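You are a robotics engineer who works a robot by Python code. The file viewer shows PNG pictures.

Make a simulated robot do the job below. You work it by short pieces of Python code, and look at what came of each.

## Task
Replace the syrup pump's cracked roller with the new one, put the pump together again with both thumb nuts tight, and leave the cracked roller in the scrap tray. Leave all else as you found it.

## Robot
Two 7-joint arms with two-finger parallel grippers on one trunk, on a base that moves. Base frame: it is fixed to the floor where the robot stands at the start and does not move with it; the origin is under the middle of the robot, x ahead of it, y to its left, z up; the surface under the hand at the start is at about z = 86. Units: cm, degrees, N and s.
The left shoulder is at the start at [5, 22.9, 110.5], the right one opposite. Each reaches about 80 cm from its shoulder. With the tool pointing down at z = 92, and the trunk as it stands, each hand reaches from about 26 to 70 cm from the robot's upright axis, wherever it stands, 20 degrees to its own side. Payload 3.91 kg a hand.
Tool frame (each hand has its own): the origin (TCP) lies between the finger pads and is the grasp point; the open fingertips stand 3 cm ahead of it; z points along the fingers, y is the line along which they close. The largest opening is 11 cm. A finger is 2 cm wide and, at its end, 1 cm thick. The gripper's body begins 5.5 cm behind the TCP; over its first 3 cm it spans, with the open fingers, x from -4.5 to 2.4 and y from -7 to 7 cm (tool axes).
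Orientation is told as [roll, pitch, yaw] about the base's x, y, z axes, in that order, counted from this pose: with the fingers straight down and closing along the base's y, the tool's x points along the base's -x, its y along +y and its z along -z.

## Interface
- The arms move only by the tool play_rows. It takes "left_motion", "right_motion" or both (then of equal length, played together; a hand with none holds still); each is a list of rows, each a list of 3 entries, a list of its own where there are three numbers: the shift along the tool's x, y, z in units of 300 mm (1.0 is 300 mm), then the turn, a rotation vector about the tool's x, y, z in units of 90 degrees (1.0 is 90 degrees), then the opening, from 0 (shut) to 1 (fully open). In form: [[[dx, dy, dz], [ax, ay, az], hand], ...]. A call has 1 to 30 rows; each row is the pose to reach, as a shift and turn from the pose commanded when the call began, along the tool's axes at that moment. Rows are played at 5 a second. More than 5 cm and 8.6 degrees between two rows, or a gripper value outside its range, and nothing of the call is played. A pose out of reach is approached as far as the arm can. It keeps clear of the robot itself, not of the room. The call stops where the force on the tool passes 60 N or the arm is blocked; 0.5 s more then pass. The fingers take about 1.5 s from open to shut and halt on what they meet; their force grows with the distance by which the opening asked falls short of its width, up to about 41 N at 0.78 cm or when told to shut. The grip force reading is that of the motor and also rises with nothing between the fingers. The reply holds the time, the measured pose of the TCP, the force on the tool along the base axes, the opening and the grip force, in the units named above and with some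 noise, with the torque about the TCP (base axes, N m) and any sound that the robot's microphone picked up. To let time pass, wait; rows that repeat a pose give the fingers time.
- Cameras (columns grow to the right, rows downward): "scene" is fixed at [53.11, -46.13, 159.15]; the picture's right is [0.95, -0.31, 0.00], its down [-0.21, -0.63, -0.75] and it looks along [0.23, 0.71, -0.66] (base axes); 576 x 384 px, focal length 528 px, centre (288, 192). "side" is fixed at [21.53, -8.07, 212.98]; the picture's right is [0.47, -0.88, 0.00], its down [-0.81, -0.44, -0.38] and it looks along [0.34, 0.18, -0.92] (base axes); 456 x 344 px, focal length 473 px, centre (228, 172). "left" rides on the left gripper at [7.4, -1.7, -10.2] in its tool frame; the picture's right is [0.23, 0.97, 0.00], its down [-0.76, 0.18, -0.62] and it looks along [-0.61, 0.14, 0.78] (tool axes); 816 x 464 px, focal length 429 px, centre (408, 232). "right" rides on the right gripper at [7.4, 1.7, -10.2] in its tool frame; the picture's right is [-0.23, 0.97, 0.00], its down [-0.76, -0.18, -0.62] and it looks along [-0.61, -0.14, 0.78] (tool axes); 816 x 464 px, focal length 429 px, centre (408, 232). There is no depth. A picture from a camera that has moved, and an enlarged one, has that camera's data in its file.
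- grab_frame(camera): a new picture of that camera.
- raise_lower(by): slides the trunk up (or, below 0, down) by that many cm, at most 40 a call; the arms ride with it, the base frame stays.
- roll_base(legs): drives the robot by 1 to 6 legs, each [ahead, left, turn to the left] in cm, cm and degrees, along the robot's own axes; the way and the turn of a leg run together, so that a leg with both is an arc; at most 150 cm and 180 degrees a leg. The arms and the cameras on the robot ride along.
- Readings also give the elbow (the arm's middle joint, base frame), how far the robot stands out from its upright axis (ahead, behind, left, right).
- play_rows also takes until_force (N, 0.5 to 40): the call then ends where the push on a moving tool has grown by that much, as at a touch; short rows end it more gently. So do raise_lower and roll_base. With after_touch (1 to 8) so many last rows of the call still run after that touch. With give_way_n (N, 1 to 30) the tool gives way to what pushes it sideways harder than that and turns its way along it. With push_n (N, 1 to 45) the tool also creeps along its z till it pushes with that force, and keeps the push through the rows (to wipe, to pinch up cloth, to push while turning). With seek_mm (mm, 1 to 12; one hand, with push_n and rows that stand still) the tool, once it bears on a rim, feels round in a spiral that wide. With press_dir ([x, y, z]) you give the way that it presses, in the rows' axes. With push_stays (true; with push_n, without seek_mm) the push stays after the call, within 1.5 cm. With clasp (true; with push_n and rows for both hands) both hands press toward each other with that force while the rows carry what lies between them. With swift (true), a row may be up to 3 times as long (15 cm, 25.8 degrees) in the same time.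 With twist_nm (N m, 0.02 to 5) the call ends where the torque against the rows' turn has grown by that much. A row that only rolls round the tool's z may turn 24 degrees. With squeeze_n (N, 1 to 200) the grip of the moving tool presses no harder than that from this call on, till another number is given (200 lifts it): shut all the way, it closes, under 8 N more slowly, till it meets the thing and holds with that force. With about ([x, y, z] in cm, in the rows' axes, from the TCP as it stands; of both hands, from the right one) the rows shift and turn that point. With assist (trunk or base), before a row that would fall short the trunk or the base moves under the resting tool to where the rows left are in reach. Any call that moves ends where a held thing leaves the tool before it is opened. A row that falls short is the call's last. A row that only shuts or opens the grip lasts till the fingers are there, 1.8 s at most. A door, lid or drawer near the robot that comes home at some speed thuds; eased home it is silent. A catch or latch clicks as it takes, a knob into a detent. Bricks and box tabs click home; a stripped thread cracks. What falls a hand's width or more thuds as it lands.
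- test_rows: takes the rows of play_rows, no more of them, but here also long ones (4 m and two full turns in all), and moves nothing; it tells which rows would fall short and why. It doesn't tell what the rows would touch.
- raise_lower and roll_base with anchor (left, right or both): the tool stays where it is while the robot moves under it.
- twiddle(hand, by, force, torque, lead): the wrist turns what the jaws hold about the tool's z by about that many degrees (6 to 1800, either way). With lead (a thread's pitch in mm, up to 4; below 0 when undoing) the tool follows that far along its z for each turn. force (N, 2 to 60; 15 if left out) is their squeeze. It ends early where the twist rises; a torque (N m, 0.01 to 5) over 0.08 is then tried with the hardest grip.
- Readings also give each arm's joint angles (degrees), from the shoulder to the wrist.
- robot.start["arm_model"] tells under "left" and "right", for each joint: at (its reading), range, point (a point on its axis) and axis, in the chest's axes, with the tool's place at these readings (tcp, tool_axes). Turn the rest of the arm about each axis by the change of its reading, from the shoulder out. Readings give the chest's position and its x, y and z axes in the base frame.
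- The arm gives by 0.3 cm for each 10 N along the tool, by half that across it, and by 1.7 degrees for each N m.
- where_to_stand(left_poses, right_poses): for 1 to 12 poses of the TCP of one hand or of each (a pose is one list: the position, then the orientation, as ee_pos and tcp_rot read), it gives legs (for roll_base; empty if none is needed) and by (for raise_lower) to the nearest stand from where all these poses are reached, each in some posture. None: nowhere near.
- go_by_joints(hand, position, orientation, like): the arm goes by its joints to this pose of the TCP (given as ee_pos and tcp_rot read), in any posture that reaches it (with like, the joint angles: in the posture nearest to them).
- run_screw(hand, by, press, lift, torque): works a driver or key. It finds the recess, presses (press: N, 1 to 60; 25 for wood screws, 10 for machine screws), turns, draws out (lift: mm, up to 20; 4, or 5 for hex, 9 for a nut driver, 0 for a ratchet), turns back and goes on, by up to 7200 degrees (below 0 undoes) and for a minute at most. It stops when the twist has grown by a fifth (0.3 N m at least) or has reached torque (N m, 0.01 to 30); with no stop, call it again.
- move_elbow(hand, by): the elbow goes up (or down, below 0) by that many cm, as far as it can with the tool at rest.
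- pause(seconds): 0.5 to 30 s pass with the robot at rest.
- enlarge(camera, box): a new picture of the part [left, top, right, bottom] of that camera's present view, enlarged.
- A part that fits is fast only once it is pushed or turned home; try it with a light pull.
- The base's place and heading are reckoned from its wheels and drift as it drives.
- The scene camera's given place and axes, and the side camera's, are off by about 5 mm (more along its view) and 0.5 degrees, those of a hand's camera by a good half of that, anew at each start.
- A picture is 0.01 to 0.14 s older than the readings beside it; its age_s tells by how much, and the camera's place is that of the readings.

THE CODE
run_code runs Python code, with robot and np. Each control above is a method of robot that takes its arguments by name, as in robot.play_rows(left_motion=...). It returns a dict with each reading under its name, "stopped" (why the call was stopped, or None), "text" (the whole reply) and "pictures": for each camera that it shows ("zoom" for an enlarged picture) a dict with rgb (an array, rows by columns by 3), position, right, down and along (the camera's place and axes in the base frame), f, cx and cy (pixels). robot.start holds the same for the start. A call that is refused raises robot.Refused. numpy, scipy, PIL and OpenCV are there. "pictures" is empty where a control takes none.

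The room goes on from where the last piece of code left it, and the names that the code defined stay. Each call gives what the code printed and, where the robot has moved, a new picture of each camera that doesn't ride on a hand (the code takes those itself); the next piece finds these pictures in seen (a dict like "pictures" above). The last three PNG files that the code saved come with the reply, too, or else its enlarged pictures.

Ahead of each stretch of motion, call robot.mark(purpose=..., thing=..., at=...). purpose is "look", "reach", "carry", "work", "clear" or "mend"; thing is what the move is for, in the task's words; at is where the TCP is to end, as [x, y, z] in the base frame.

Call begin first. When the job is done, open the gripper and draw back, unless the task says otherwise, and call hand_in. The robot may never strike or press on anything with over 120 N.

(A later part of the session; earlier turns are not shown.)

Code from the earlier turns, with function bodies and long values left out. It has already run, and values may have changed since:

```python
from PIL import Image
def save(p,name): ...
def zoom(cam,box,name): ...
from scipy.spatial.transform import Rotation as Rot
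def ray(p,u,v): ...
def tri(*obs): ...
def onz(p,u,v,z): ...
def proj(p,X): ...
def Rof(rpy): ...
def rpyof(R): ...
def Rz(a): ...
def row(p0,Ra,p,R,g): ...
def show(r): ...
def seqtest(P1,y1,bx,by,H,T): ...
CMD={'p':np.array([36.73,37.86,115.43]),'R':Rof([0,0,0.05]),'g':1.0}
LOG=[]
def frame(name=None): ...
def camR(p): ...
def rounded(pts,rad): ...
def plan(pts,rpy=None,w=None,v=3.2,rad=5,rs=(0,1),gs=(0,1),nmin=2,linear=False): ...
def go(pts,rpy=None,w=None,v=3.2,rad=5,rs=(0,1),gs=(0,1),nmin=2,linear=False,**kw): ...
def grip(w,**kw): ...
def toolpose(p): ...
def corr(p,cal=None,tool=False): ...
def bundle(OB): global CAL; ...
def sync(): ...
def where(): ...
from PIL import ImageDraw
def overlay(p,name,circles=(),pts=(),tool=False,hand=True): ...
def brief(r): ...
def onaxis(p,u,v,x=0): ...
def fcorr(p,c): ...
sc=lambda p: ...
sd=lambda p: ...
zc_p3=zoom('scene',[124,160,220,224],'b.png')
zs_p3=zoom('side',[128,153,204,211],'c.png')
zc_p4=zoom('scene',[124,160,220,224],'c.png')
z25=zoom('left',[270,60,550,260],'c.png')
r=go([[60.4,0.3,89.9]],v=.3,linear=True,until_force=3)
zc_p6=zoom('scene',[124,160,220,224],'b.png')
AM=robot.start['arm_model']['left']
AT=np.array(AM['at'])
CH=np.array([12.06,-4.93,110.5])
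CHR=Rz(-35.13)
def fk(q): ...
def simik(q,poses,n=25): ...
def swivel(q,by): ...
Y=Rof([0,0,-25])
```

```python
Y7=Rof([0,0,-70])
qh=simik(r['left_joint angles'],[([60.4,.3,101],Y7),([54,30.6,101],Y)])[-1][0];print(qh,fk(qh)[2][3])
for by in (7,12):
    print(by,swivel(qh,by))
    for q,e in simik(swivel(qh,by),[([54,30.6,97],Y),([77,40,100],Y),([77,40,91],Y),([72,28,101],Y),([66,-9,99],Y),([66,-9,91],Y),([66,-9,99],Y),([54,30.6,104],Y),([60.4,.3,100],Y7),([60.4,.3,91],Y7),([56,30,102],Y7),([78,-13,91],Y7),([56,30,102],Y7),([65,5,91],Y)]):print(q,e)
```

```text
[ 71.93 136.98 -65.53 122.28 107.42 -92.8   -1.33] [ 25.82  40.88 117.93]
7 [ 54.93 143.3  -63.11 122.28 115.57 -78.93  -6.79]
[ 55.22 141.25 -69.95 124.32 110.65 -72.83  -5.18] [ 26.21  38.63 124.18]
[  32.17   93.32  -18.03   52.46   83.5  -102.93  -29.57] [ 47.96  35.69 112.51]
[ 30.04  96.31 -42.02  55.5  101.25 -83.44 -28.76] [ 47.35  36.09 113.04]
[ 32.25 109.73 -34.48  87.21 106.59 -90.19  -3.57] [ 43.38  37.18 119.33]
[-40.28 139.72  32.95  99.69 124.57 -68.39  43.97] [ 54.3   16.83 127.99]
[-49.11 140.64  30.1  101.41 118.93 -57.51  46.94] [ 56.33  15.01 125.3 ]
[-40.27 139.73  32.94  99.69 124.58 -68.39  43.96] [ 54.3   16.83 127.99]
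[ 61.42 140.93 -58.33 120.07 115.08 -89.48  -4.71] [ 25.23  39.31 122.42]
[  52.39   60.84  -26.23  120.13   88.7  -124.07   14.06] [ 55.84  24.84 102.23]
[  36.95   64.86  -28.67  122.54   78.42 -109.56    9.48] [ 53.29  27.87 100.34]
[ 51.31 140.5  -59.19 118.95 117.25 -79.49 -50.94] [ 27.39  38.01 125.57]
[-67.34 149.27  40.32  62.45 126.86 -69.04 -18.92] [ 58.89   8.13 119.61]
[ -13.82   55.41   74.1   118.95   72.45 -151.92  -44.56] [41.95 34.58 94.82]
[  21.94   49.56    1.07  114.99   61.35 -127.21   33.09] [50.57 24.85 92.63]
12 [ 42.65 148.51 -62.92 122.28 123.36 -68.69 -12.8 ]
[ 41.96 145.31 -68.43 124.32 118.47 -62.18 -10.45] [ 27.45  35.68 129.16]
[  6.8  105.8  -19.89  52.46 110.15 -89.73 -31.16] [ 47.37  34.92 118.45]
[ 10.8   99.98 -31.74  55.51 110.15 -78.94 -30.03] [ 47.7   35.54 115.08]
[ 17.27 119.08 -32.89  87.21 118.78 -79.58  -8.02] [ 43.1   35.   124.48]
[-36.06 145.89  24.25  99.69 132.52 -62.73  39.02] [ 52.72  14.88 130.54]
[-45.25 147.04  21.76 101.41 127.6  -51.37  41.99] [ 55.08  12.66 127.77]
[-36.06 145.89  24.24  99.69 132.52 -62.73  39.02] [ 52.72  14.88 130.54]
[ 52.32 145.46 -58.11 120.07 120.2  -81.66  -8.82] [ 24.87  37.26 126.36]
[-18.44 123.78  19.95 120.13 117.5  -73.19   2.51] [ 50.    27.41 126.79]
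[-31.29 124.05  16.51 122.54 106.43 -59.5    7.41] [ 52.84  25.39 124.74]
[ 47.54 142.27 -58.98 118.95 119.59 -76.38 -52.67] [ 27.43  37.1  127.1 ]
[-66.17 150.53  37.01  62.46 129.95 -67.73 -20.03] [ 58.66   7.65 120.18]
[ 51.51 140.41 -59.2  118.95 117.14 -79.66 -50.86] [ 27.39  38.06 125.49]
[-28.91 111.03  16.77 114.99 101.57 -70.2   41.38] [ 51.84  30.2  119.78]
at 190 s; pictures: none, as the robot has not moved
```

```python
CMD['p']=np.array([60.4,0.3,90.72]);CAP_SET=dict(CMD)
robot.mark(purpose='clear',thing='blue rotor cap',at=[60.4,0.3,96])
r=grip(2.8);z27=zoom('left',[270,60,550,260],'a.png')
PIN=np.array([53.99,30.65])
robot.mark(purpose='reach',thing='cracked roller',at=[*PIN,96.8])
r=go([[60.4,0.3,103],[*PIN,104],[*PIN,100.3]],[0,0,-25],w=2.9,v=4.0,rad=7,rs=(.12,.9))
where();z28=zoom('left',[270,30,550,230],'b.png');zc_p7=zoom('scene',[124,160,220,224],'c.png')
```

```text
t=190.2 | stopped=None | ee_pos=[60.17, 0.17, 90.59] | tcp_rot=[0.1, 0.1, -70.0] | force=[-0.3, -0.7, 0.5] | ft_torque=[0.03, 0.01, 0.02] | grip_width=2.78 | grip_force=0.0 | joint angles=[55.6, 73.3, -53.8, 122.6, 83.7, -97.5, 10.8] | elbow=[53.51, 29.41, 105.81]
t=194.0 | stopped=None | ee_pos=[53.95, 30.64, 100.23] | tcp_rot=[0.0, 0.0, -25.3] | force=[0.7, -0.1, 0.1] | ft_torque=[0.02, 0.01, 0.02] | grip_width=2.78 | grip_force=0.0 | joint angles=[77.2, 135.6, -69.2, 122.8, 104.0, -94.9, -0.6] | elbow=[25.84, 41.24, 116.14]
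true tcp [ 53.97  30.59 100.16] [  0.11   0.09 -25.28] tip [53.97 30.6  97.16] | cmd [ 53.99  30.65 100.3 ] [  0.   0. -25.]
at 194 s; pictures: scene, side, a.png, b.png, c.png
```

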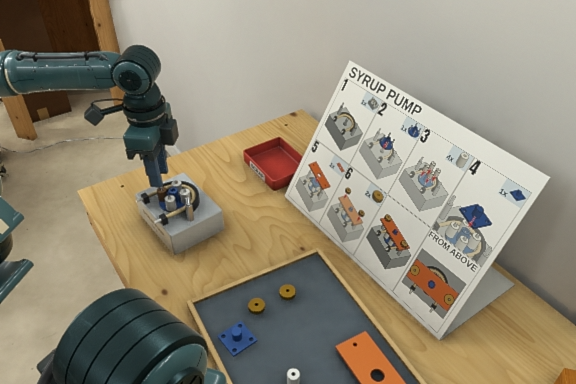

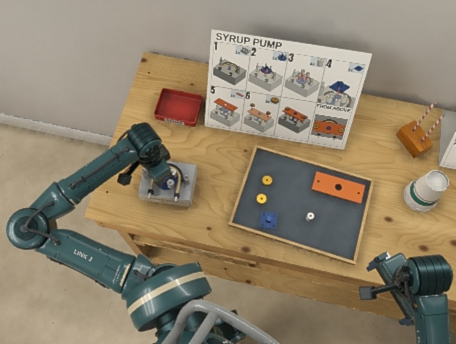

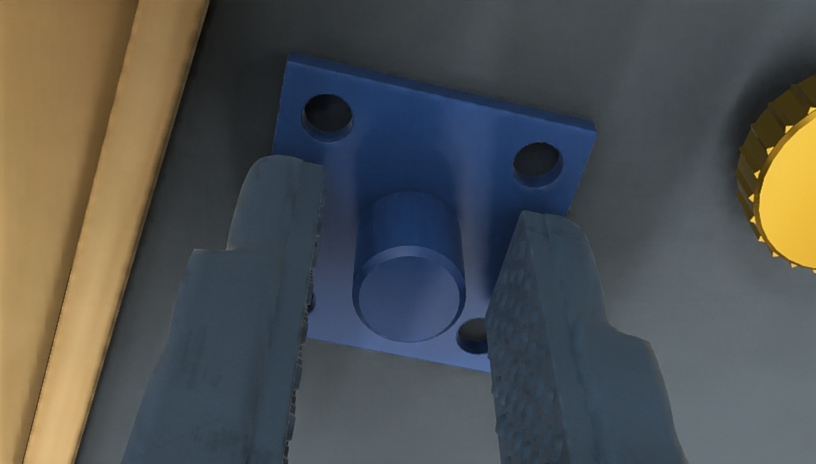

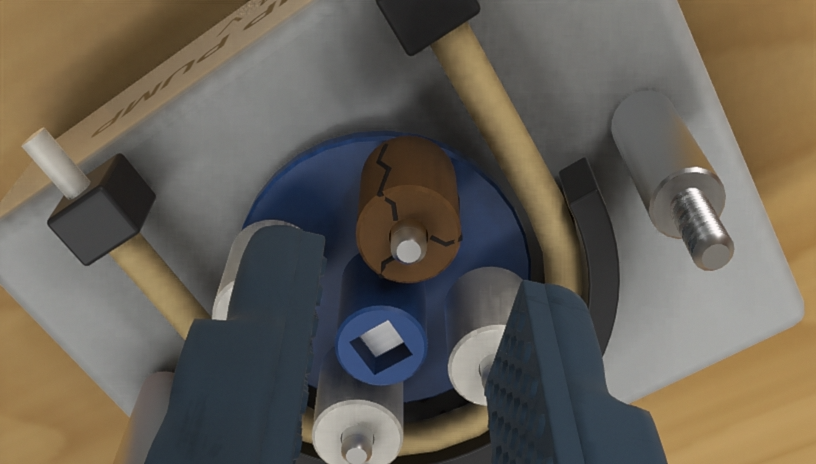

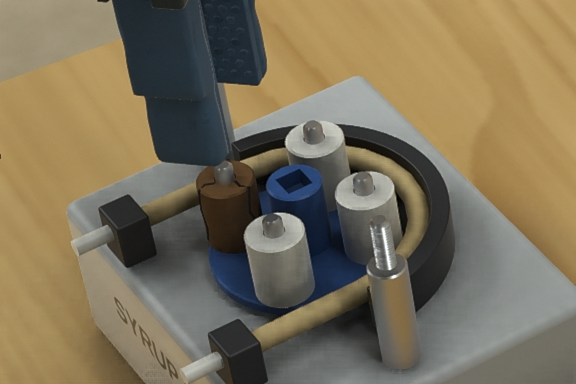

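```python
ct=corr(z28,tool=True)
print('pin',[onz(ct,408,251,h) for h in (4.9,5.0,5.1)],'roller',[onz(ct,409,234,h) for h in (5.5,5.6,5.7)],'hub',onz(ct,381,346,5.6),'studL',onz(ct,715,257,3.05))
c=corr(z28);print(onz(c,408,251,95.22),onz(c,715,257,97.17))
qh=r['left_joint angles']
for by in (7,10):
    print(by,swivel(qh,by))
    for q,e in simik(swivel(qh,by),[([54,30.6,102],Y),([77,41,98],Y),([77,41,91],Y),([77,41,101],Y),([69,26,102],Y),([66,-9,99],Y),([66,-9,91],Y),([66,-9,101],Y),([54,30.6,103],Y),([60.4,.3,100],Y7),([60.4,.3,91],Y7)]):print(q,e)
```

```text
pin [array([ 0.11, -0.06,  4.9 ]), array([ 0.06, -0.05,  5.  ]), array([ 0.01, -0.04,  5.1 ])] roller [array([ 0.13, -0.05,  5.5 ]), array([ 0.09, -0.04,  5.6 ]), array([ 0.04, -0.03,  5.7 ])] hub [-2.17 -0.02  5.6 ] studL [1.92 4.02 3.05]
[53.86 30.59 95.22] [53.93 35.05 97.17]
7 [ 59.97 140.97 -65.79 122.8  111.51 -81.25  -4.96]
[ 59.52 141.67 -61.75 121.6  114.16 -84.43  -5.23] [ 25.21  39.01 123.1 ]
[ 42.15  93.42 -32.09  51.18  85.6  -99.46 -31.14] [ 47.77  35.86 112.22]
[ 37.22  95.05 -46.77  53.01  98.91 -84.92 -30.66] [ 47.43  36.09 112.35]
[  47.98   89.06  -22.4    49.     72.08 -108.58  -33.27] [ 48.94  35.   111.03]
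[ 48.09 109.06 -42.33  96.2  103.38 -95.79   3.39] [ 41.86  38.46 117.51]
[  65.26   44.68  -40.79   99.69   75.57 -122.57   53.27] [ 58.91  15.62 102.27]
[  55.47   46.95  -43.46  101.41   69.9  -112.54   51.04] [57.43 17.69 99.13]
[  67.92   43.83  -40.27   98.64   76.8  -124.98   53.74] [ 59.24  14.98 103.18]
[ 63.39 140.07 -60.33 120.87 113.18 -89.39  -3.92] [ 25.34  39.68 121.53]
[  55.31   63.37  -30.56  120.13   90.32 -121.11   14.09] [ 55.77  25.64 103.49]
[  40.85   67.44  -34.    122.54   80.21 -106.49   10.09] [ 53.49  28.39 101.81]
10 [ 52.61 143.64 -65.01 122.8  115.43 -75.21  -7.64]
[ 52.39 144.77 -61.34 121.6  118.12 -78.42  -8.21] [ 25.17  37.46 126.09]
[ 25.37  96.2  -21.94  51.18  92.15 -96.27 -31.07] [ 47.57  35.87 113.65]
[ 25.55  96.31 -38.63  53.01 102.4  -83.2  -30.98] [ 47.53  35.95 113.13]
[  13.93   93.97    0.96   49.     83.02 -103.77  -32.17] [ 48.28  35.39 113.1 ]
[ 40.89 112.   -39.17  96.2  106.77 -91.94   2.35] [ 41.51  38.07 119.41]
[  61.96   41.6   -35.11   99.69   71.51 -126.44   51.88] [ 58.59  14.44 100.69]
[  51.82   43.95  -37.51  101.41   66.   -116.31   49.37] [56.9  16.75 97.43]
[  64.73   40.76  -34.67   98.65   72.69 -128.84   52.42] [ 58.97  13.75 101.65]
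[ -10.05   54.78   76.53  120.86   73.32 -158.11    0.5 ] [42.6  33.92 94.38]
[  50.94   59.3   -23.94  120.13   87.71 -125.81   13.99] [ 55.86  24.33 101.51]
[  35.01   63.21  -25.84  122.54   77.28 -111.43    9.05] [53.15 27.51 99.45]
at 194 s; pictures: none, as the robot has not moved
```

```python
o,d=ray(sc(zc_p3),510,90);print('elbow cap',o+d*(11.3-o[1])/d[1])
r=go([[53.92,30.63,96.85]],[0,0,-25],v=1.3)
z29=zoom('left',[270,60,550,260],'a.png')
robot.mark(purpose='carry',thing='cracked roller',at=[77.5,41,91])
r=grip(0,squeeze_n=15);ROLL_GET=dict(CMD);where()
z30=zoom('left',[270,60,550,260],'b.png');zc30=zoom('scene',[124,160,220,224],'x.png')
r=go([CMD['p']+[0,0,3.7]],v=.7,until_force=8)
where();z31=zoom('left',[270,60,550,260],'c.png');zc31=zoom('scene',[124,150,220,214],'d.png');save(z30,'b.png')
```

```text
elbow cap [ 60.55  11.3  111.68]
t=195.2 | stopped=None | ee_pos=[53.87, 30.74, 96.68] | tcp_rot=[0.0, 0.0, -25.3] | force=[0.2, -0.2, 0.3] | ft_torque=[-0.01, 0.01, -0.02] | grip_width=2.78 | grip_force=0.0 | joint angles=[78.7, 135.8, -76.7, 124.5, 99.5, -89.9, -0.5] | elbow=[26.05, 41.49, 115.27]
t=196.7 | stopped=None | ee_pos=[53.86, 30.75, 96.67] | tcp_rot=[0.0, 0.0, -25.3] | force=[0.3, -0.6, -0.1] | ft_torque=[-0.03, 0.0, 0.0] | grip_width=1.71 | grip_force=12.3 | joint angles=[78.7, 135.8, -76.7, 124.5, 99.6, -89.9, -0.5] | elbow=[26.05, 41.49, 115.27]
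true tcp [53.81 30.52 96.55] [  0.12   0.04 -25.35] tip [53.81 30.53 93.55] | cmd [53.92 30.63 96.85] [  0.   0. -25.]
t=198.9 | stopped=None | ee_pos=[53.79, 30.62, 100.37] | tcp_rot=[0.0, 0.0, -25.3] | force=[-0.1, 0.8, 0.4] | ft_torque=[0.02, 0.02, 0.02] | grip_width=1.7 | grip_force=12.1 | joint angles=[77.4, 135.7, -68.9, 122.9, 104.1, -95.3, -0.6] | elbow=[25.89, 41.27, 115.84]
true tcp [ 53.91  30.6  100.31] [  0.08   0.13 -25.24] tip [53.9  30.6  97.31] | cmd [ 53.92  30.63 100.55] [  0.   0. -25.]
at 199 s; pictures: scene, side, c.png, d.png, b.png
```

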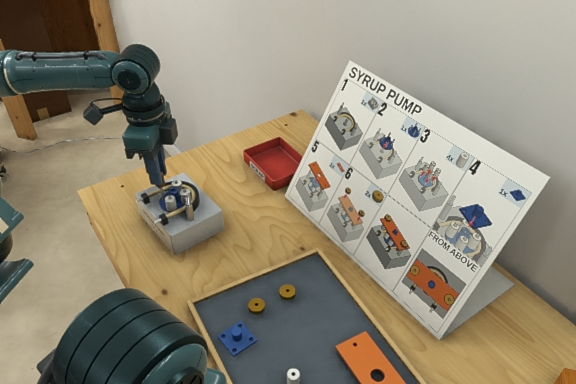

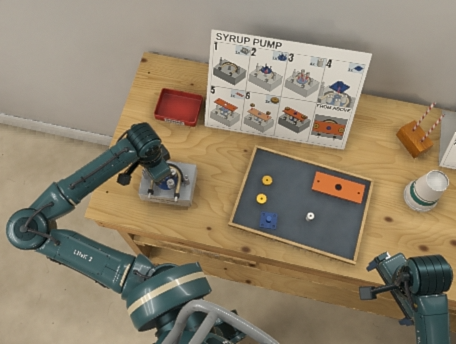

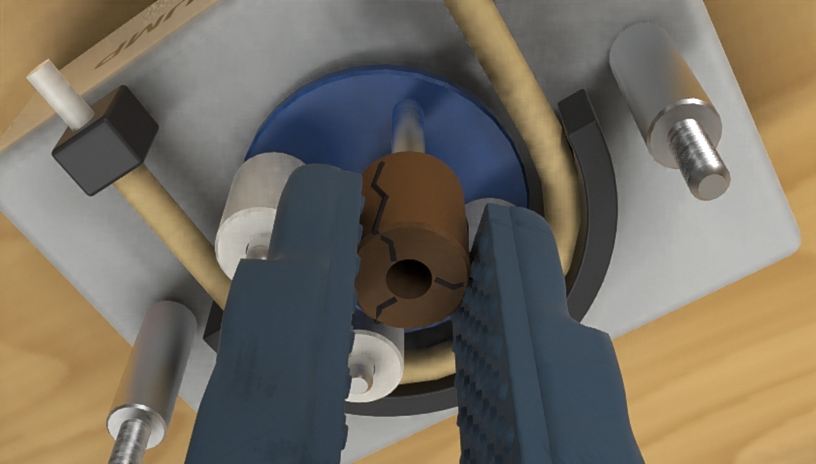

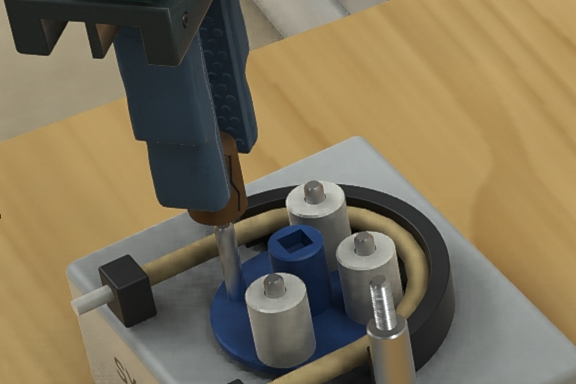

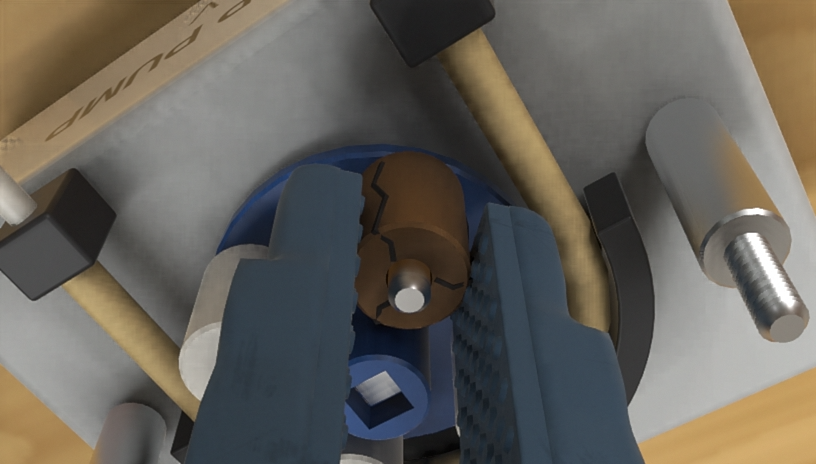

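```python
print(simik(r['left_joint angles'],[([54.5,30.8,102],Y),([77.5,41.5,98],Y),([77.5,41.5,90.5],Y)]))
r=go([[54.6,30.9,102.6],[77.5,41.5,99.5],[77.5,41.5,91.8]],[0,0,-25],v=3.6,rad=6)
r=go([[77.5,41.5,89.8]],v=.35,linear=True,until_force=3)
t,R=where();f=frame('a.png')
```

```text
[(array([ 76.47, 134.33, -64.68, 120.5 , 106.14, -98.34,  -0.42]), array([ 26.78,  41.37, 116.1 ])), (array([  69.43,   90.07,  -52.91,   47.58,   78.7 , -102.12,  -33.56]), array([ 48.71,  35.19, 111.08])), (array([ 59.94,  92.07, -64.69,  49.5 ,  93.86, -87.07, -32.3 ]), array([ 48.03,  35.72, 110.9 ]))]
t=202.2 | stopped=None | ee_pos=[77.45, 41.61, 91.5] | tcp_rot=[0.0, 0.0, -25.3] | force=[-0.1, 0.7, -0.2] | ft_torque=[-0.04, 0.0, 0.04] | grip_width=1.7 | grip_force=11.9 | joint angles=[59.7, 92.0, -63.0, 49.2, 92.8, -88.2, -32.7] | elbow=[48.1, 35.48, 111.49]
t=203.5 | stopped=stopped in row 4 (left hand): the force on the tool changed by as much as was asked; the commanded pose now lies on the row's line, as far along as the tool got | ee_pos=[77.43, 41.64, 90.84] | tcp_rot=[0.0, 0.1, -25.3] | force=[-0.3, 0.2, -0.9] | ft_torque=[0.02, -0.03, 0.02] | grip_width=1.7 | grip_force=12.3 | joint angles=[58.9, 92.0, -63.9, 49.2, 93.8, -87.0, -32.8] | elbow=[47.89, 35.64, 111.19]
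true tcp [77.32 41.52 90.84] [  0.14   0.13 -25.23] tip [77.32 41.53 87.84] | cmd [77.5 41.5 89.8] [  0.   0. -25.]
at 203 s; pictures: scene, side, a.png
```

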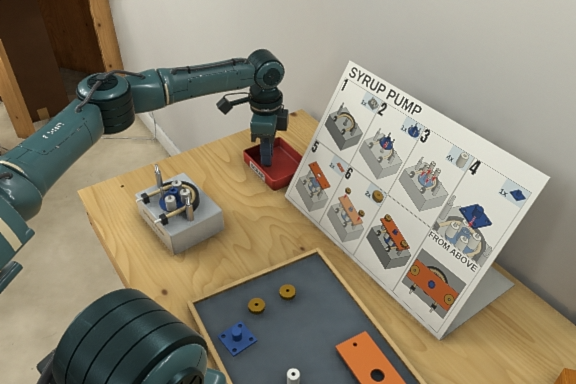

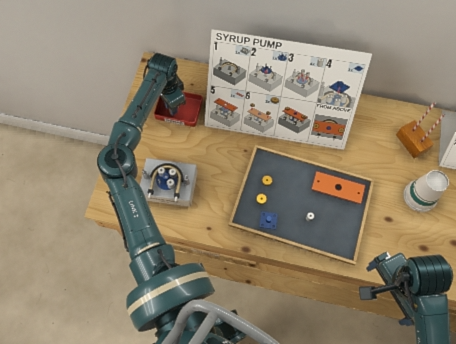

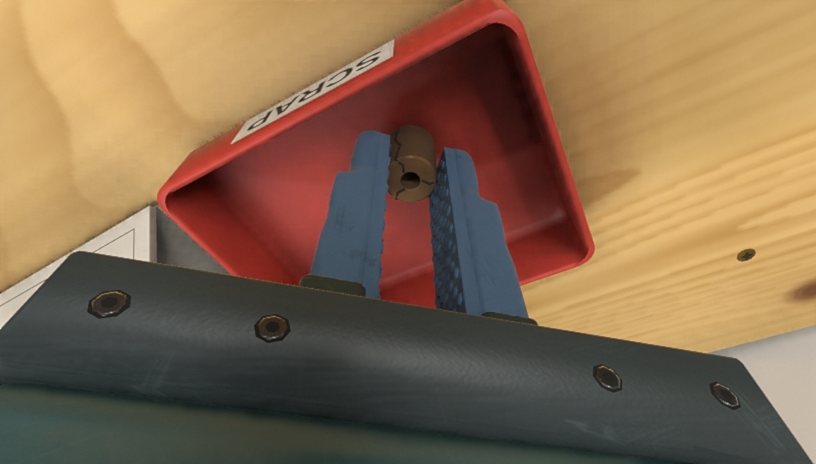

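```python
CMD['p']=np.array([77.5,41.5,91.0])
robot.mark(purpose='clear',thing='cracked roller',at=[77.5,41.5,96])
r=grip(3.0);f=frame('a.png');zs_p8=zoom('side',[128,153,204,211],'c.png')
robot.mark(purpose='reach',thing='new roller',at=[66.38,-9.29,91.3])
r=go([[77.3,41.5,101],[66.38,-9.29,103],[66.38,-9.29,98.5]],[0,0,-25],w=3.4,v=4.2,rad=7,gs=(.2,.6))
where();z32=zoom('left',[270,0,550,200],'b.png')
print(simik(r['left_joint angles'],[([66.38,-9.29,91.2],Y)]))
```

```text
t=204.0 | stopped=None | ee_pos=[77.48, 41.44, 90.79] | tcp_rot=[0.0, 0.1, -25.3] | force=[0.6, -0.2, -0.3] | ft_torque=[-0.03, 0.02, -0.05] | grip_width=2.98 | grip_force=0.0 | joint angles=[59.0, 91.9, -63.7, 49.3, 93.6, -87.1, -32.6] | elbow=[47.89, 35.64, 111.19]
t=209.2 | stopped=None | ee_pos=[66.37, -9.32, 98.27] | tcp_rot=[0.0, 0.1, -25.2] | force=[-0.1, 0.2, -1.1] | ft_torque=[-0.03, -0.01, 0.02] | grip_width=3.29 | grip_force=0.1 | joint angles=[87.5, 54.2, -75.3, 99.1, 90.6, -102.8, 54.7] | elbow=[59.06, 19.04, 110.88]
true tcp [66.21 -9.41 98.34] [  0.04   0.06 -25.26] tip [66.21 -9.4  95.34] | cmd [66.38 -9.29 98.5 ] [  0.   0. -25.]
[(array([ 80.84,  55.07, -78.46, 100.19,  85.54, -94.86,  54.53]), array([ 58.98,  19.75, 107.82]))]
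at 209 s; pictures: scene, side, a.png, c.png, b.png
```

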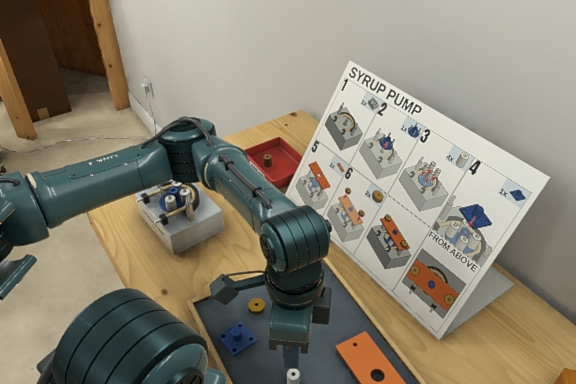

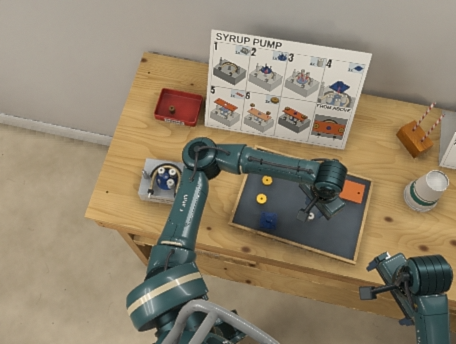

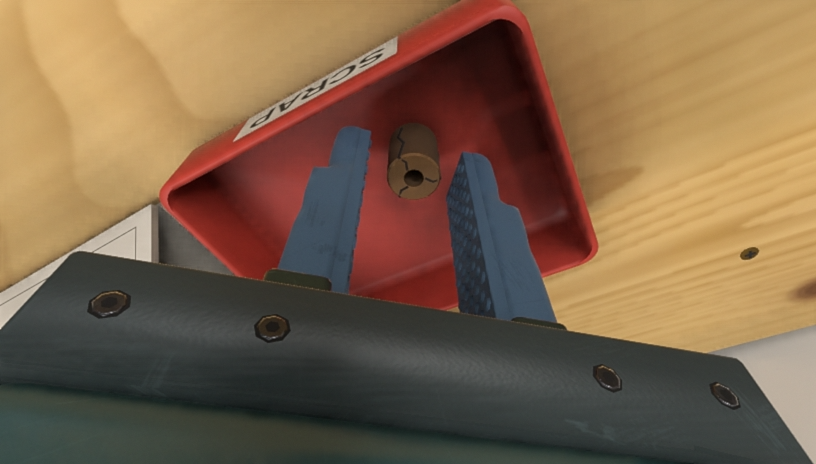

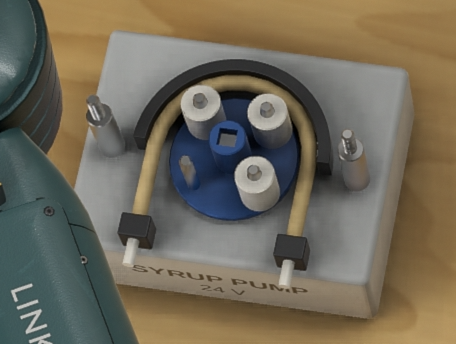

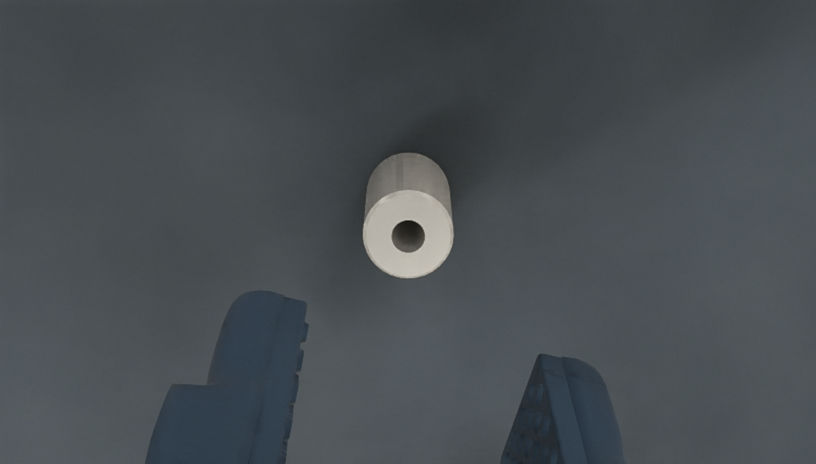

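```python
print('old in hand',onz(corr(z31,tool=True),408,279,2.08))
e=onz(corr(z32,tool=True),408,236.5,98.32-89.15);print(e)
d=CMD['R']@np.array([e[0],e[1],0]);tgt=CMD['p']+d;tgt[2]=91.35;print(tgt)
r=go([tgt],w=2.9,v=1.9)
where();z33=zoom('left',[270,60,550,260],'a.png')
```

```text
old in hand [-0.02 -0.03  2.08]
[-0.15 -0.01  9.17]
[66.51 -9.36 91.35]
t=210.8 | stopped=None | ee_pos=[66.45, -9.25, 91.2] | tcp_rot=[0.0, 0.1, -25.2] | force=[-0.1, -0.5, 0.8] | ft_torque=[0.03, 0.02, 0.0] | grip_width=2.97 | grip_force=0.1 | joint angles=[79.7, 54.8, -77.7, 99.7, 84.9, -94.8, 53.9] | elbow=[59.12, 19.61, 107.9]
true tcp [66.46 -9.35 91.2 ] [ -0.08   0.07 -25.21] tip [66.46 -9.35 88.2 ] | cmd [66.51 -9.36 91.35] [  0.   0. -25.]
at 211 s; pictures: scene, side, a.png
```

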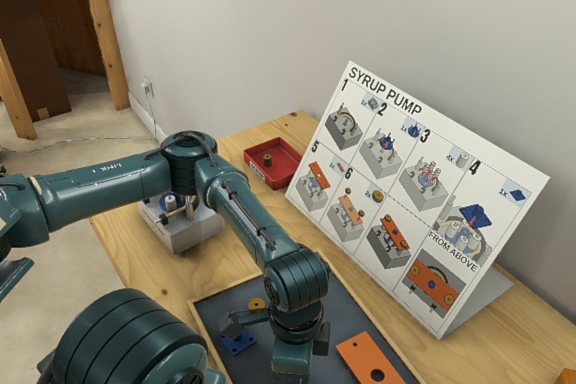

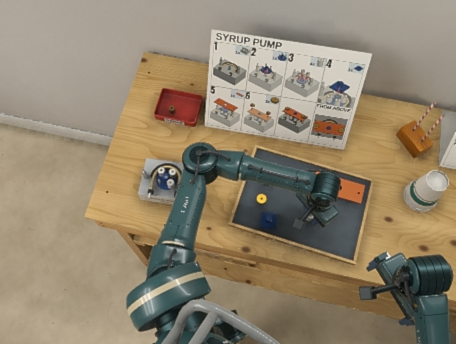

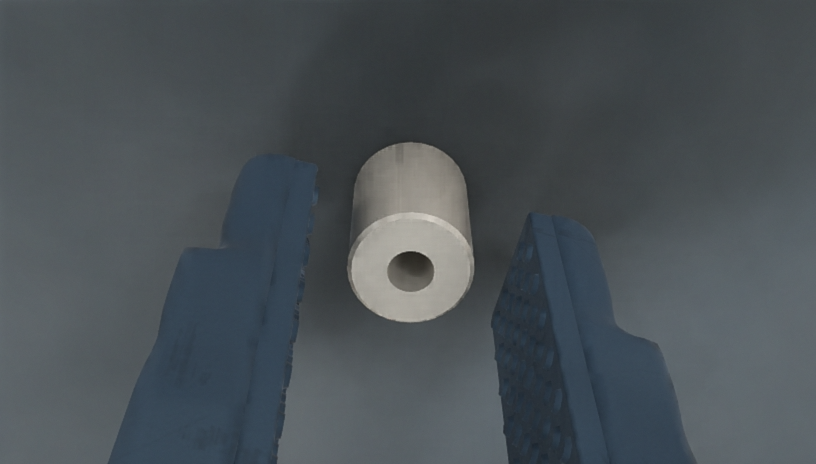

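```python
robot.mark(purpose='carry',thing='new roller',at=[53.95,30.62,96.8])
r=grip(0,squeeze_n=15)
pp=CMD['p'].copy()
r=go([[pp[0],pp[1],102.5],[53.97,30.61,105],[53.97,30.61,100.55]],[0,0,-25],v=4.0,rad=7)
where();z34=zoom('left',[270,60,550,260],'a.png');zc34=zoom('scene',[124,150,220,214],'b.png')
```

```text
t=212.5 | stopped=None | ee_pos=[66.45, -9.24, 91.17] | tcp_rot=[0.0, 0.1, -25.2] | force=[-0.2, -0.2, 0.9] | ft_torque=[-0.01, 0.01, 0.03] | grip_width=1.71 | grip_force=11.4 | joint angles=[79.6, 54.9, -77.7, 99.7, 84.8, -94.7, 53.9] | elbow=[58.56, 19.5, 107.79]
t=217.2 | stopped=None | ee_pos=[53.9, 30.77, 100.48] | tcp_rot=[0.0, 0.1, -25.2] | force=[0.0, -0.5, -0.2] | ft_torque=[0.03, 0.01, 0.01] | grip_width=1.71 | grip_force=11.8 | joint angles=[77.2, 135.5, -68.7, 122.7, 104.3, -95.4, -0.6] | elbow=[25.75, 41.39, 116.15]
true tcp [ 53.92  30.58 100.51] [  0.05   0.05 -25.19] tip [53.92 30.59 97.51] | cmd [ 53.97  30.61 100.55] [  0.   0. -25.]
at 217 s; pictures: scene, side, a.png, b.png
```

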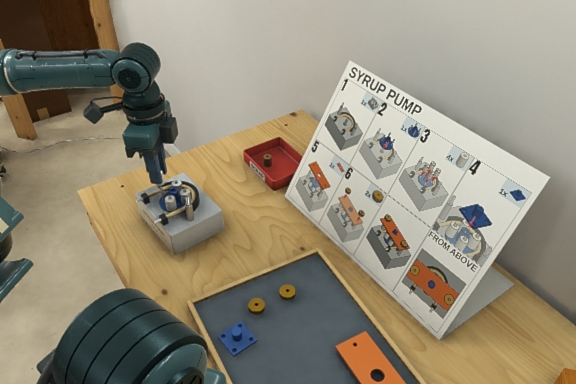

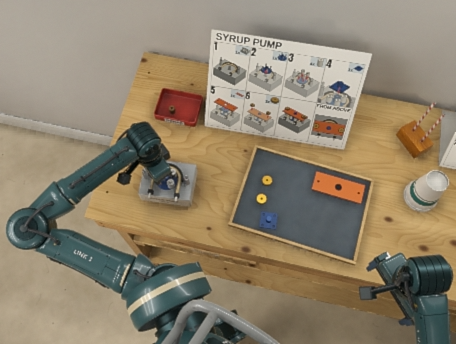

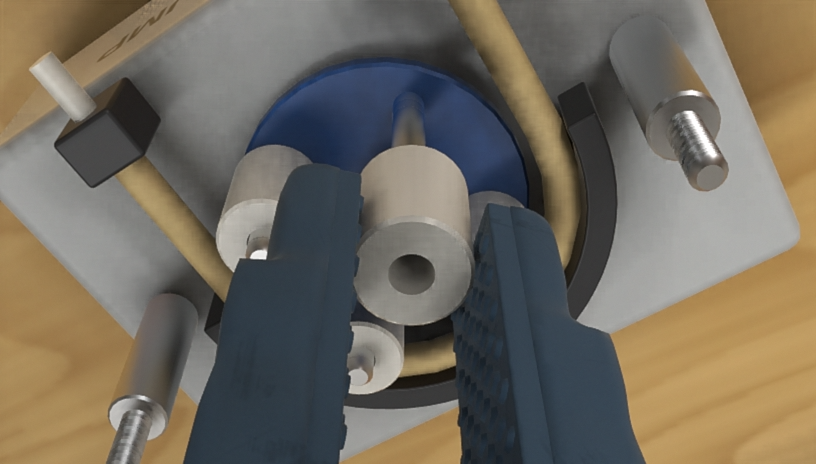

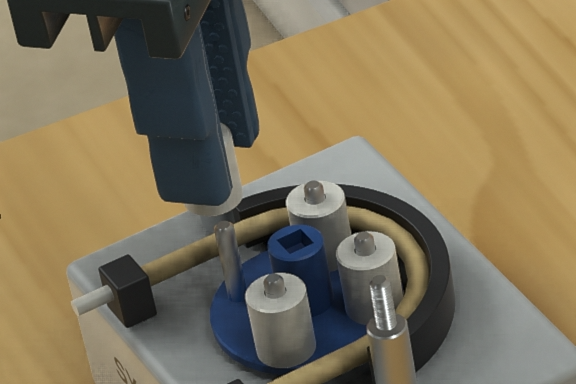

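```python
def crop(p,box,s=4): 
    im=Image.fromarray(np.asarray(p['rgb']).astype(np.uint8)).crop(box);return im.resize((im.width*s,im.height*s),Image.BICUBIC)
box=(165,120,275,260);W=Image.new('RGB',(1100,700))
pin3=tri((sc(zc34),224,226),(sd(zs_p8),184,160.5));print(pin3)
for i,p in enumerate((zc31,zc34)):
    im=crop(p,box,5);d=ImageDraw.Draw(im)
    for dx in (-.9,0,.9):
        Q=(proj(sc(p),np.array([pin3[0]+[dx,0,-2],pin3[0]+[dx,0,4]]))-box[:2]+.5)*5;d.line([tuple(q) for q in Q],fill='red')
    W.paste(im,(550*i,0))
W.save('a.png')
W=Image.new('RGB',(1200,840))
for i,p in enumerate((z31,z34)): W.paste(crop(p,(310,70,510,350),3),(600*i,0))
W.save('b.png')
```

```text
(array([54.07, 30.67, 95.06]), [0.01, 0.01])
at 217 s; pictures: a.png, b.png
```

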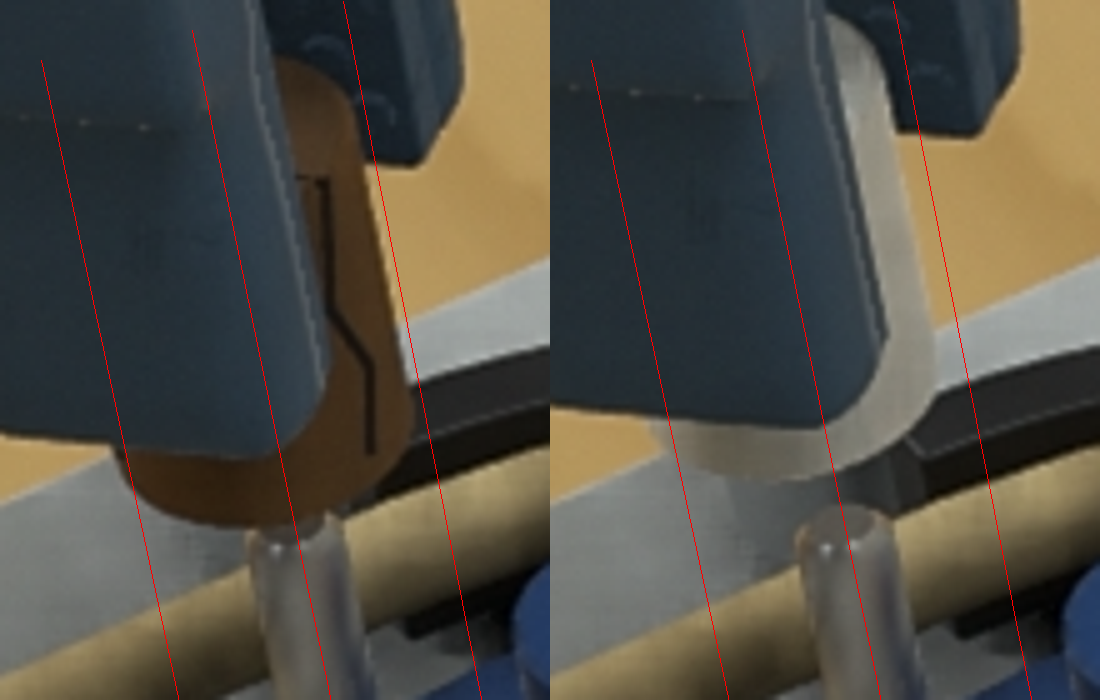

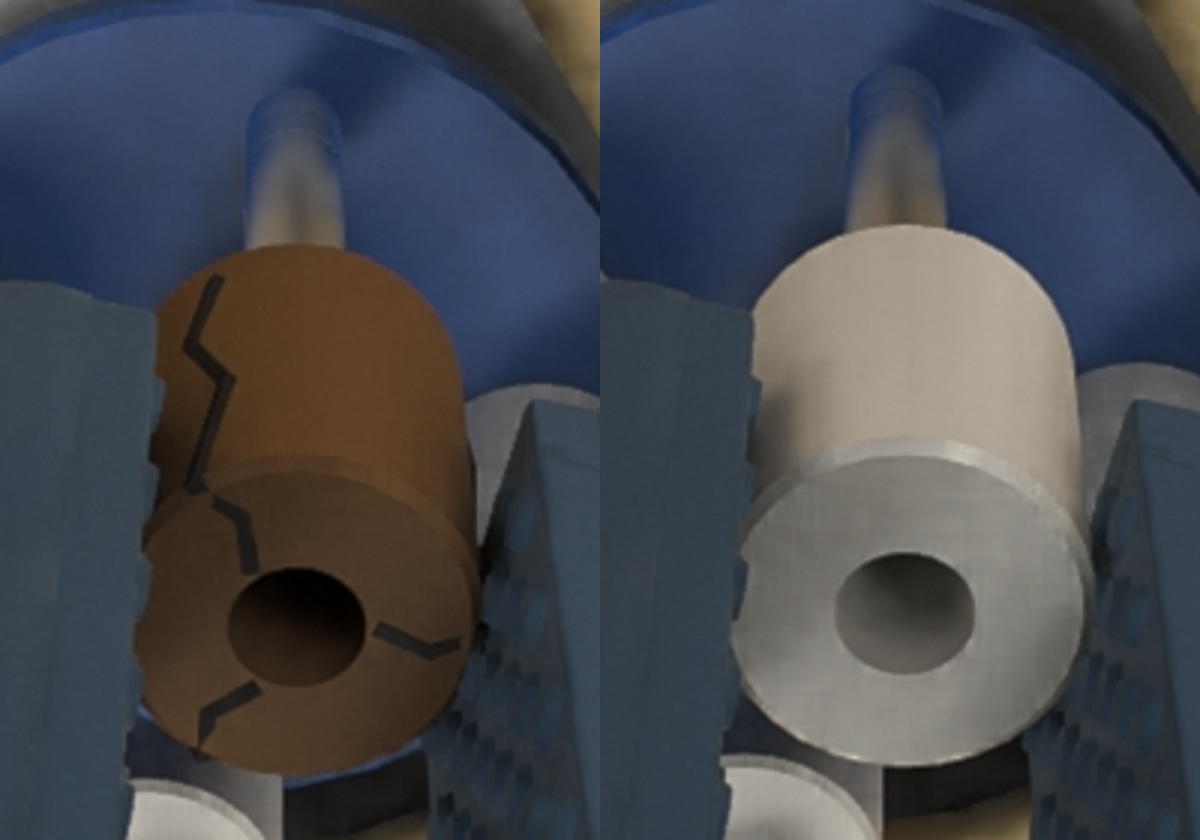

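```python
robot.mark(purpose='carry',thing='new roller',at=[54.07,30.55,96.65])
r=go([[54.07,30.55,100.1],[54.07,30.55,96.3]],v=.35,rad=.2,linear=True,until_force=4)
where();z35=zoom('left',[270,60,550,260],'a.png');zc35=zoom('scene',[124,160,220,224],'b.png')
```

```text
t=220.5 | stopped=stopped in row 13 (left hand): the force on the tool changed by as much as was asked; the commanded pose now lies on the row's line, as far along as the tool got | ee_pos=[53.96, 30.59, 96.53] | tcp_rot=[0.0, 0.1, -25.2] | force=[-0.1, 0.4, 0.1] | ft_torque=[-0.02, -0.02, 0.02] | grip_width=1.71 | grip_force=12.2 | joint angles=[77.4, 135.8, -76.8, 124.5, 99.9, -88.5, -0.5] | elbow=[25.88, 41.38, 116.29]
true tcp [54.12 30.59 96.46] [  0.06   0.11 -25.17] tip [54.11 30.6  93.46] | cmd [54.07 30.55 96.3 ] [  0.   0. -25.]
at 220 s; pictures: scene, side, a.png, b.png
```

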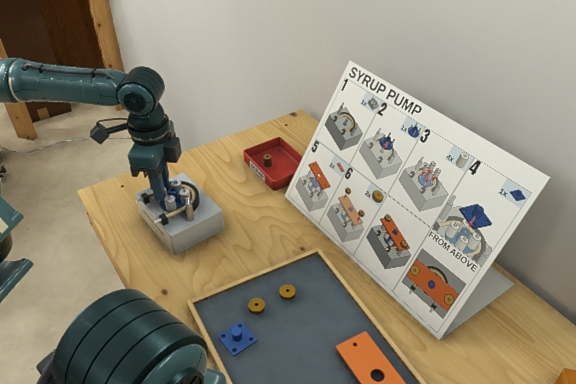

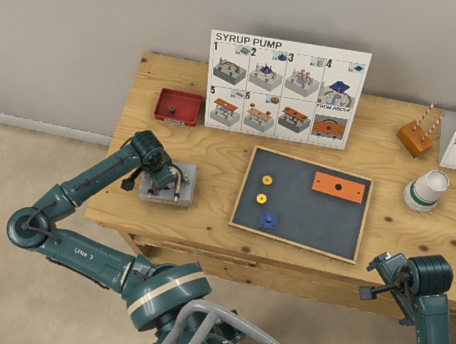

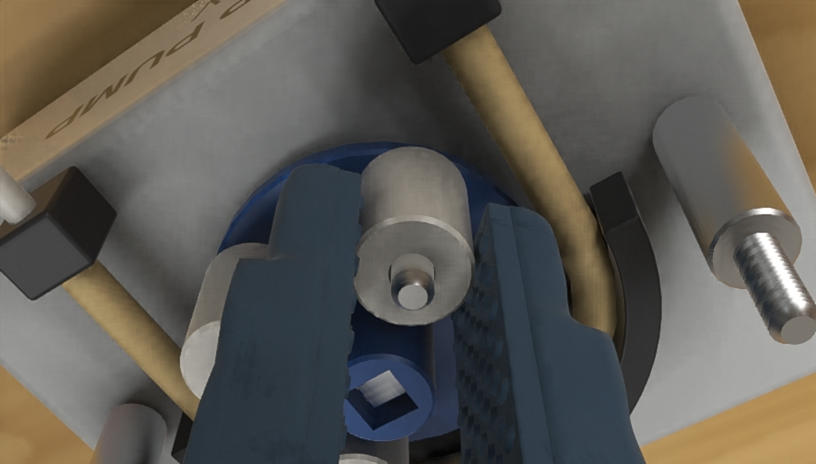

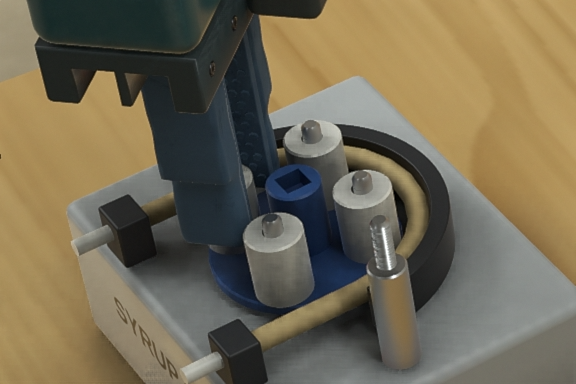

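```python
CMD['p']=np.array([54.07,30.55,96.58])
robot.mark(purpose='clear',thing='new roller',at=[54.07,30.55,101])
r=grip(2.7);z36=zoom('left',[270,60,550,260],'a.png');zc36=zoom('scene',[124,160,220,224],'b.png')
robot.mark(purpose='reach',thing='blue rotor cap',at=list(CAP_SET['p']))
r=go([[54.07,30.55,104],[60.4,0.3,102.5],[60.4,0.3,95]],[0,0,-70],w=3.2,v=4.0,rad=7,rs=(.12,.9),gs=(.2,.6))
where();z37=zoom('left',[270,30,550,230],'c.png')
print(simik(r['left_joint angles'],[([60.4,0.3,90.4],Y7)]))
```

```text
t=221.0 | stopped=None | ee_pos=[53.96, 30.59, 96.52] | tcp_rot=[0.0, 0.1, -25.2] | force=[-0.5, 0.1, 0.1] | ft_torque=[0.02, -0.04, 0.01] | grip_width=2.72 | grip_force=0.1 | joint angles=[77.3, 135.8, -76.8, 124.5, 99.9, -88.5, -0.5] | elbow=[25.88, 41.38, 116.29]
t=224.9 | stopped=None | ee_pos=[60.35, 0.37, 94.91] | tcp_rot=[-0.2, 0.0, -70.0] | force=[0.0, -1.4, -0.5] | ft_torque=[0.01, 0.01, -0.02] | grip_width=3.33 | grip_force=0.1 | joint angles=[63.3, 73.3, -54.0, 122.3, 89.3, -102.6, 11.7] | elbow=[54.06, 29.22, 107.31]
true tcp [60.42  0.41 94.9 ] [ -0.11   0.03 -69.97] tip [60.42  0.41 91.9 ] | cmd [60.4  0.3 95. ] [  0.   0. -70.]
[(array([ 58.65,  73.65, -56.98, 122.51,  84.31, -96.78,  11.16]), array([ 53.85,  29.45, 106.06]))]
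at 225 s; pictures: scene, side, a.png, b.png, c.png
```

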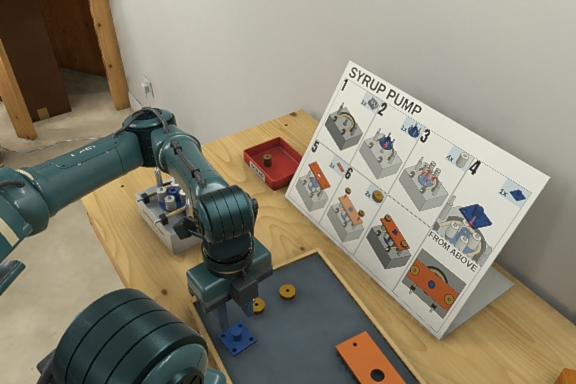

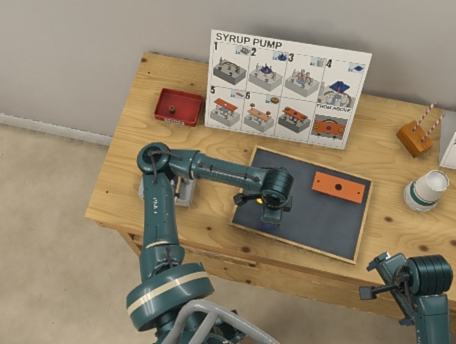

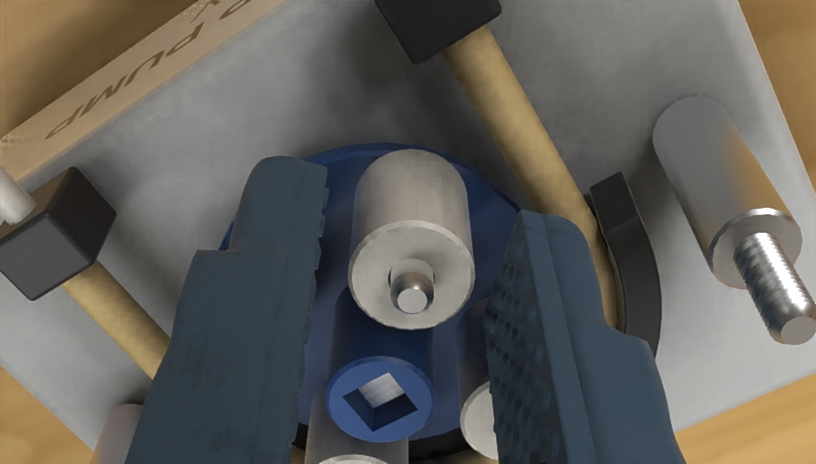

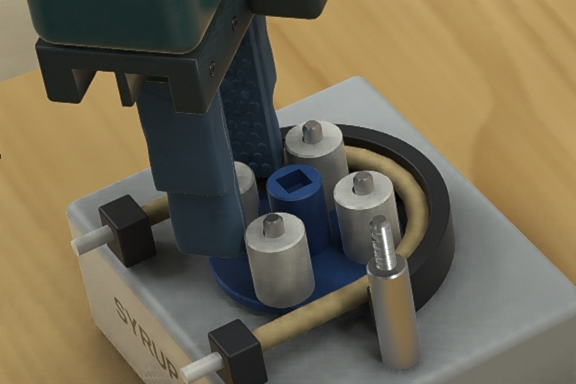

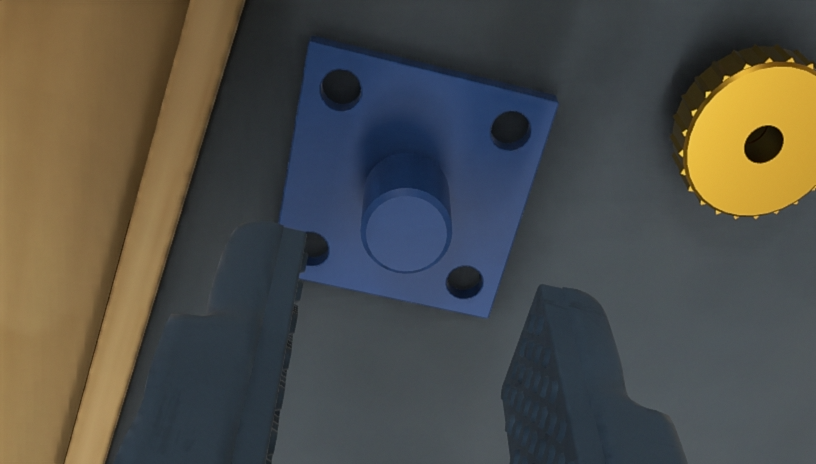

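```python
import cv2
def gray(p): return cv2.cvtColor(np.asarray(p['rgb']).astype(np.uint8),cv2.COLOR_RGB2GRAY)
def shift(pa,pb,u,v,h=14,s=10,k=4):
    A=cv2.resize(gray(pa)[v-h:v+h,u-h:u+h],None,fx=k,fy=k,interpolation=cv2.INTER_CUBIC);B=cv2.resize(gray(pb)[v-h-s:v+h+s,u-h-s:u+h+s],None,fx=k,fy=k,interpolation=cv2.INTER_CUBIC)
    m=cv2.matchTemplate(B,A,cv2.TM_CCOEFF_NORMED);_,mx,_,l=cv2.minMaxLoc(m);return np.array(l)/k-s,round(mx,2)
for uv in [(272,222),(363,183),(313,131)]:
    s,m=shift(zc_p7,zc36,*uv,h=13,s=5);a=onz(sc(zc36),*uv,95.1);b=onz(sc(zc36),*(uv+s),95.1);rr=a-[56.02,29.7,95.1]
    print(s,m,b-a,'deg',np.degrees(np.cross(rr,b-a)[2]/(rr@rr)))
r=go([[60.4,0.3,90.68]],w=2.8,v=1.6)
z38=zoom('left',[270,60,550,260],'x.png');print(shift(z27,z38,327,118,30,15),shift(z27,z38,538,164,30,15))
robot.mark(purpose='carry',thing='blue rotor cap',at=[55.98,29.72,98.45])
r=grip(0,squeeze_n=20)
r=go([[60.4,0.3,102],[55.98,29.72,104.8],[55.98,29.72,100.0]],[0,0,-69.5],v=3.8,rad=6)
where();z39=zoom('left',[270,60,550,260],'a.png');zc39=zoom('scene',[124,160,220,224],'b.png')
print('cap in hand',shift(z25,z39,327,118,30,15),shift(z25,z39,538,164,30,15),shift(z25,z39,592,126,16,12),'pump',shift(z25,z39,160,240,50,25),shift(z25,z39,640,120,50,25))
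```

```text
[0.5 0. ] 0.93 [ 0.01 -0.    0.  ] deg 0.3710634233191256
[-0.25 -0.75] 0.92 [-0.    0.04  0.  ] deg 0.766973875589495
[-1.  0.] 0.91 [-0.03  0.01  0.  ] deg 0.8927028054088095
t=226.2 | stopped=None | ee_pos=[60.39, 0.25, 90.73] | tcp_rot=[-0.2, 0.1, -70.0] | force=[0.1, -0.4, -0.4] | ft_torque=[-0.01, -0.01, 0.01] | grip_width=2.87 | grip_force=0.0 | joint angles=[58.0, 73.7, -56.8, 122.3, 84.1, -96.5, 10.9] | elbow=[53.87, 29.61, 106.63]
(array([-2.25, -7.5 ]), 0.98) (array([-2.25, -6.75]), 0.99)
t=227.3 | stopped=None | ee_pos=[60.39, 0.24, 90.72] | tcp_rot=[-0.2, 0.0, -70.0] | force=[-0.6, 0.3, 0.0] | ft_torque=[-0.02, 0.01, -0.01] | grip_width=1.47 | grip_force=17.4 | joint angles=[58.0, 73.7, -56.8, 122.3, 84.0, -96.5, 10.9] | elbow=[53.87, 29.61, 106.63]
t=231.4 | stopped=None | ee_pos=[56.07, 29.63, 99.78] | tcp_rot=[-0.2, -0.1, -69.7] | force=[0.1, -0.8, -0.7] | ft_torque=[-0.03, -0.01, 0.0] | grip_width=1.47 | grip_force=17.5 | joint angles=[74.8, 131.5, -68.5, 120.4, 104.0, -93.4, -43.2] | elbow=[28.69, 41.62, 116.41]
true tcp [ 56.04  29.72 100.02] [ -0.12  -0.18 -69.64] tip [56.04 29.71 97.02] | cmd [ 55.98  29.72 100.  ] [  0.    0.  -69.5]
cap in hand (array([-2.  ,  1.25]), 0.16) (array([ 3.25, -4.75]), 0.85) (array([ 1.75, -5.75]), 0.99) pump (array([-4.5 , -1.75]), 0.99) (array([ 1.25, -1.75]), 0.99)
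at 231 s; pictures: scene, side, x.png, a.png, b.png
```

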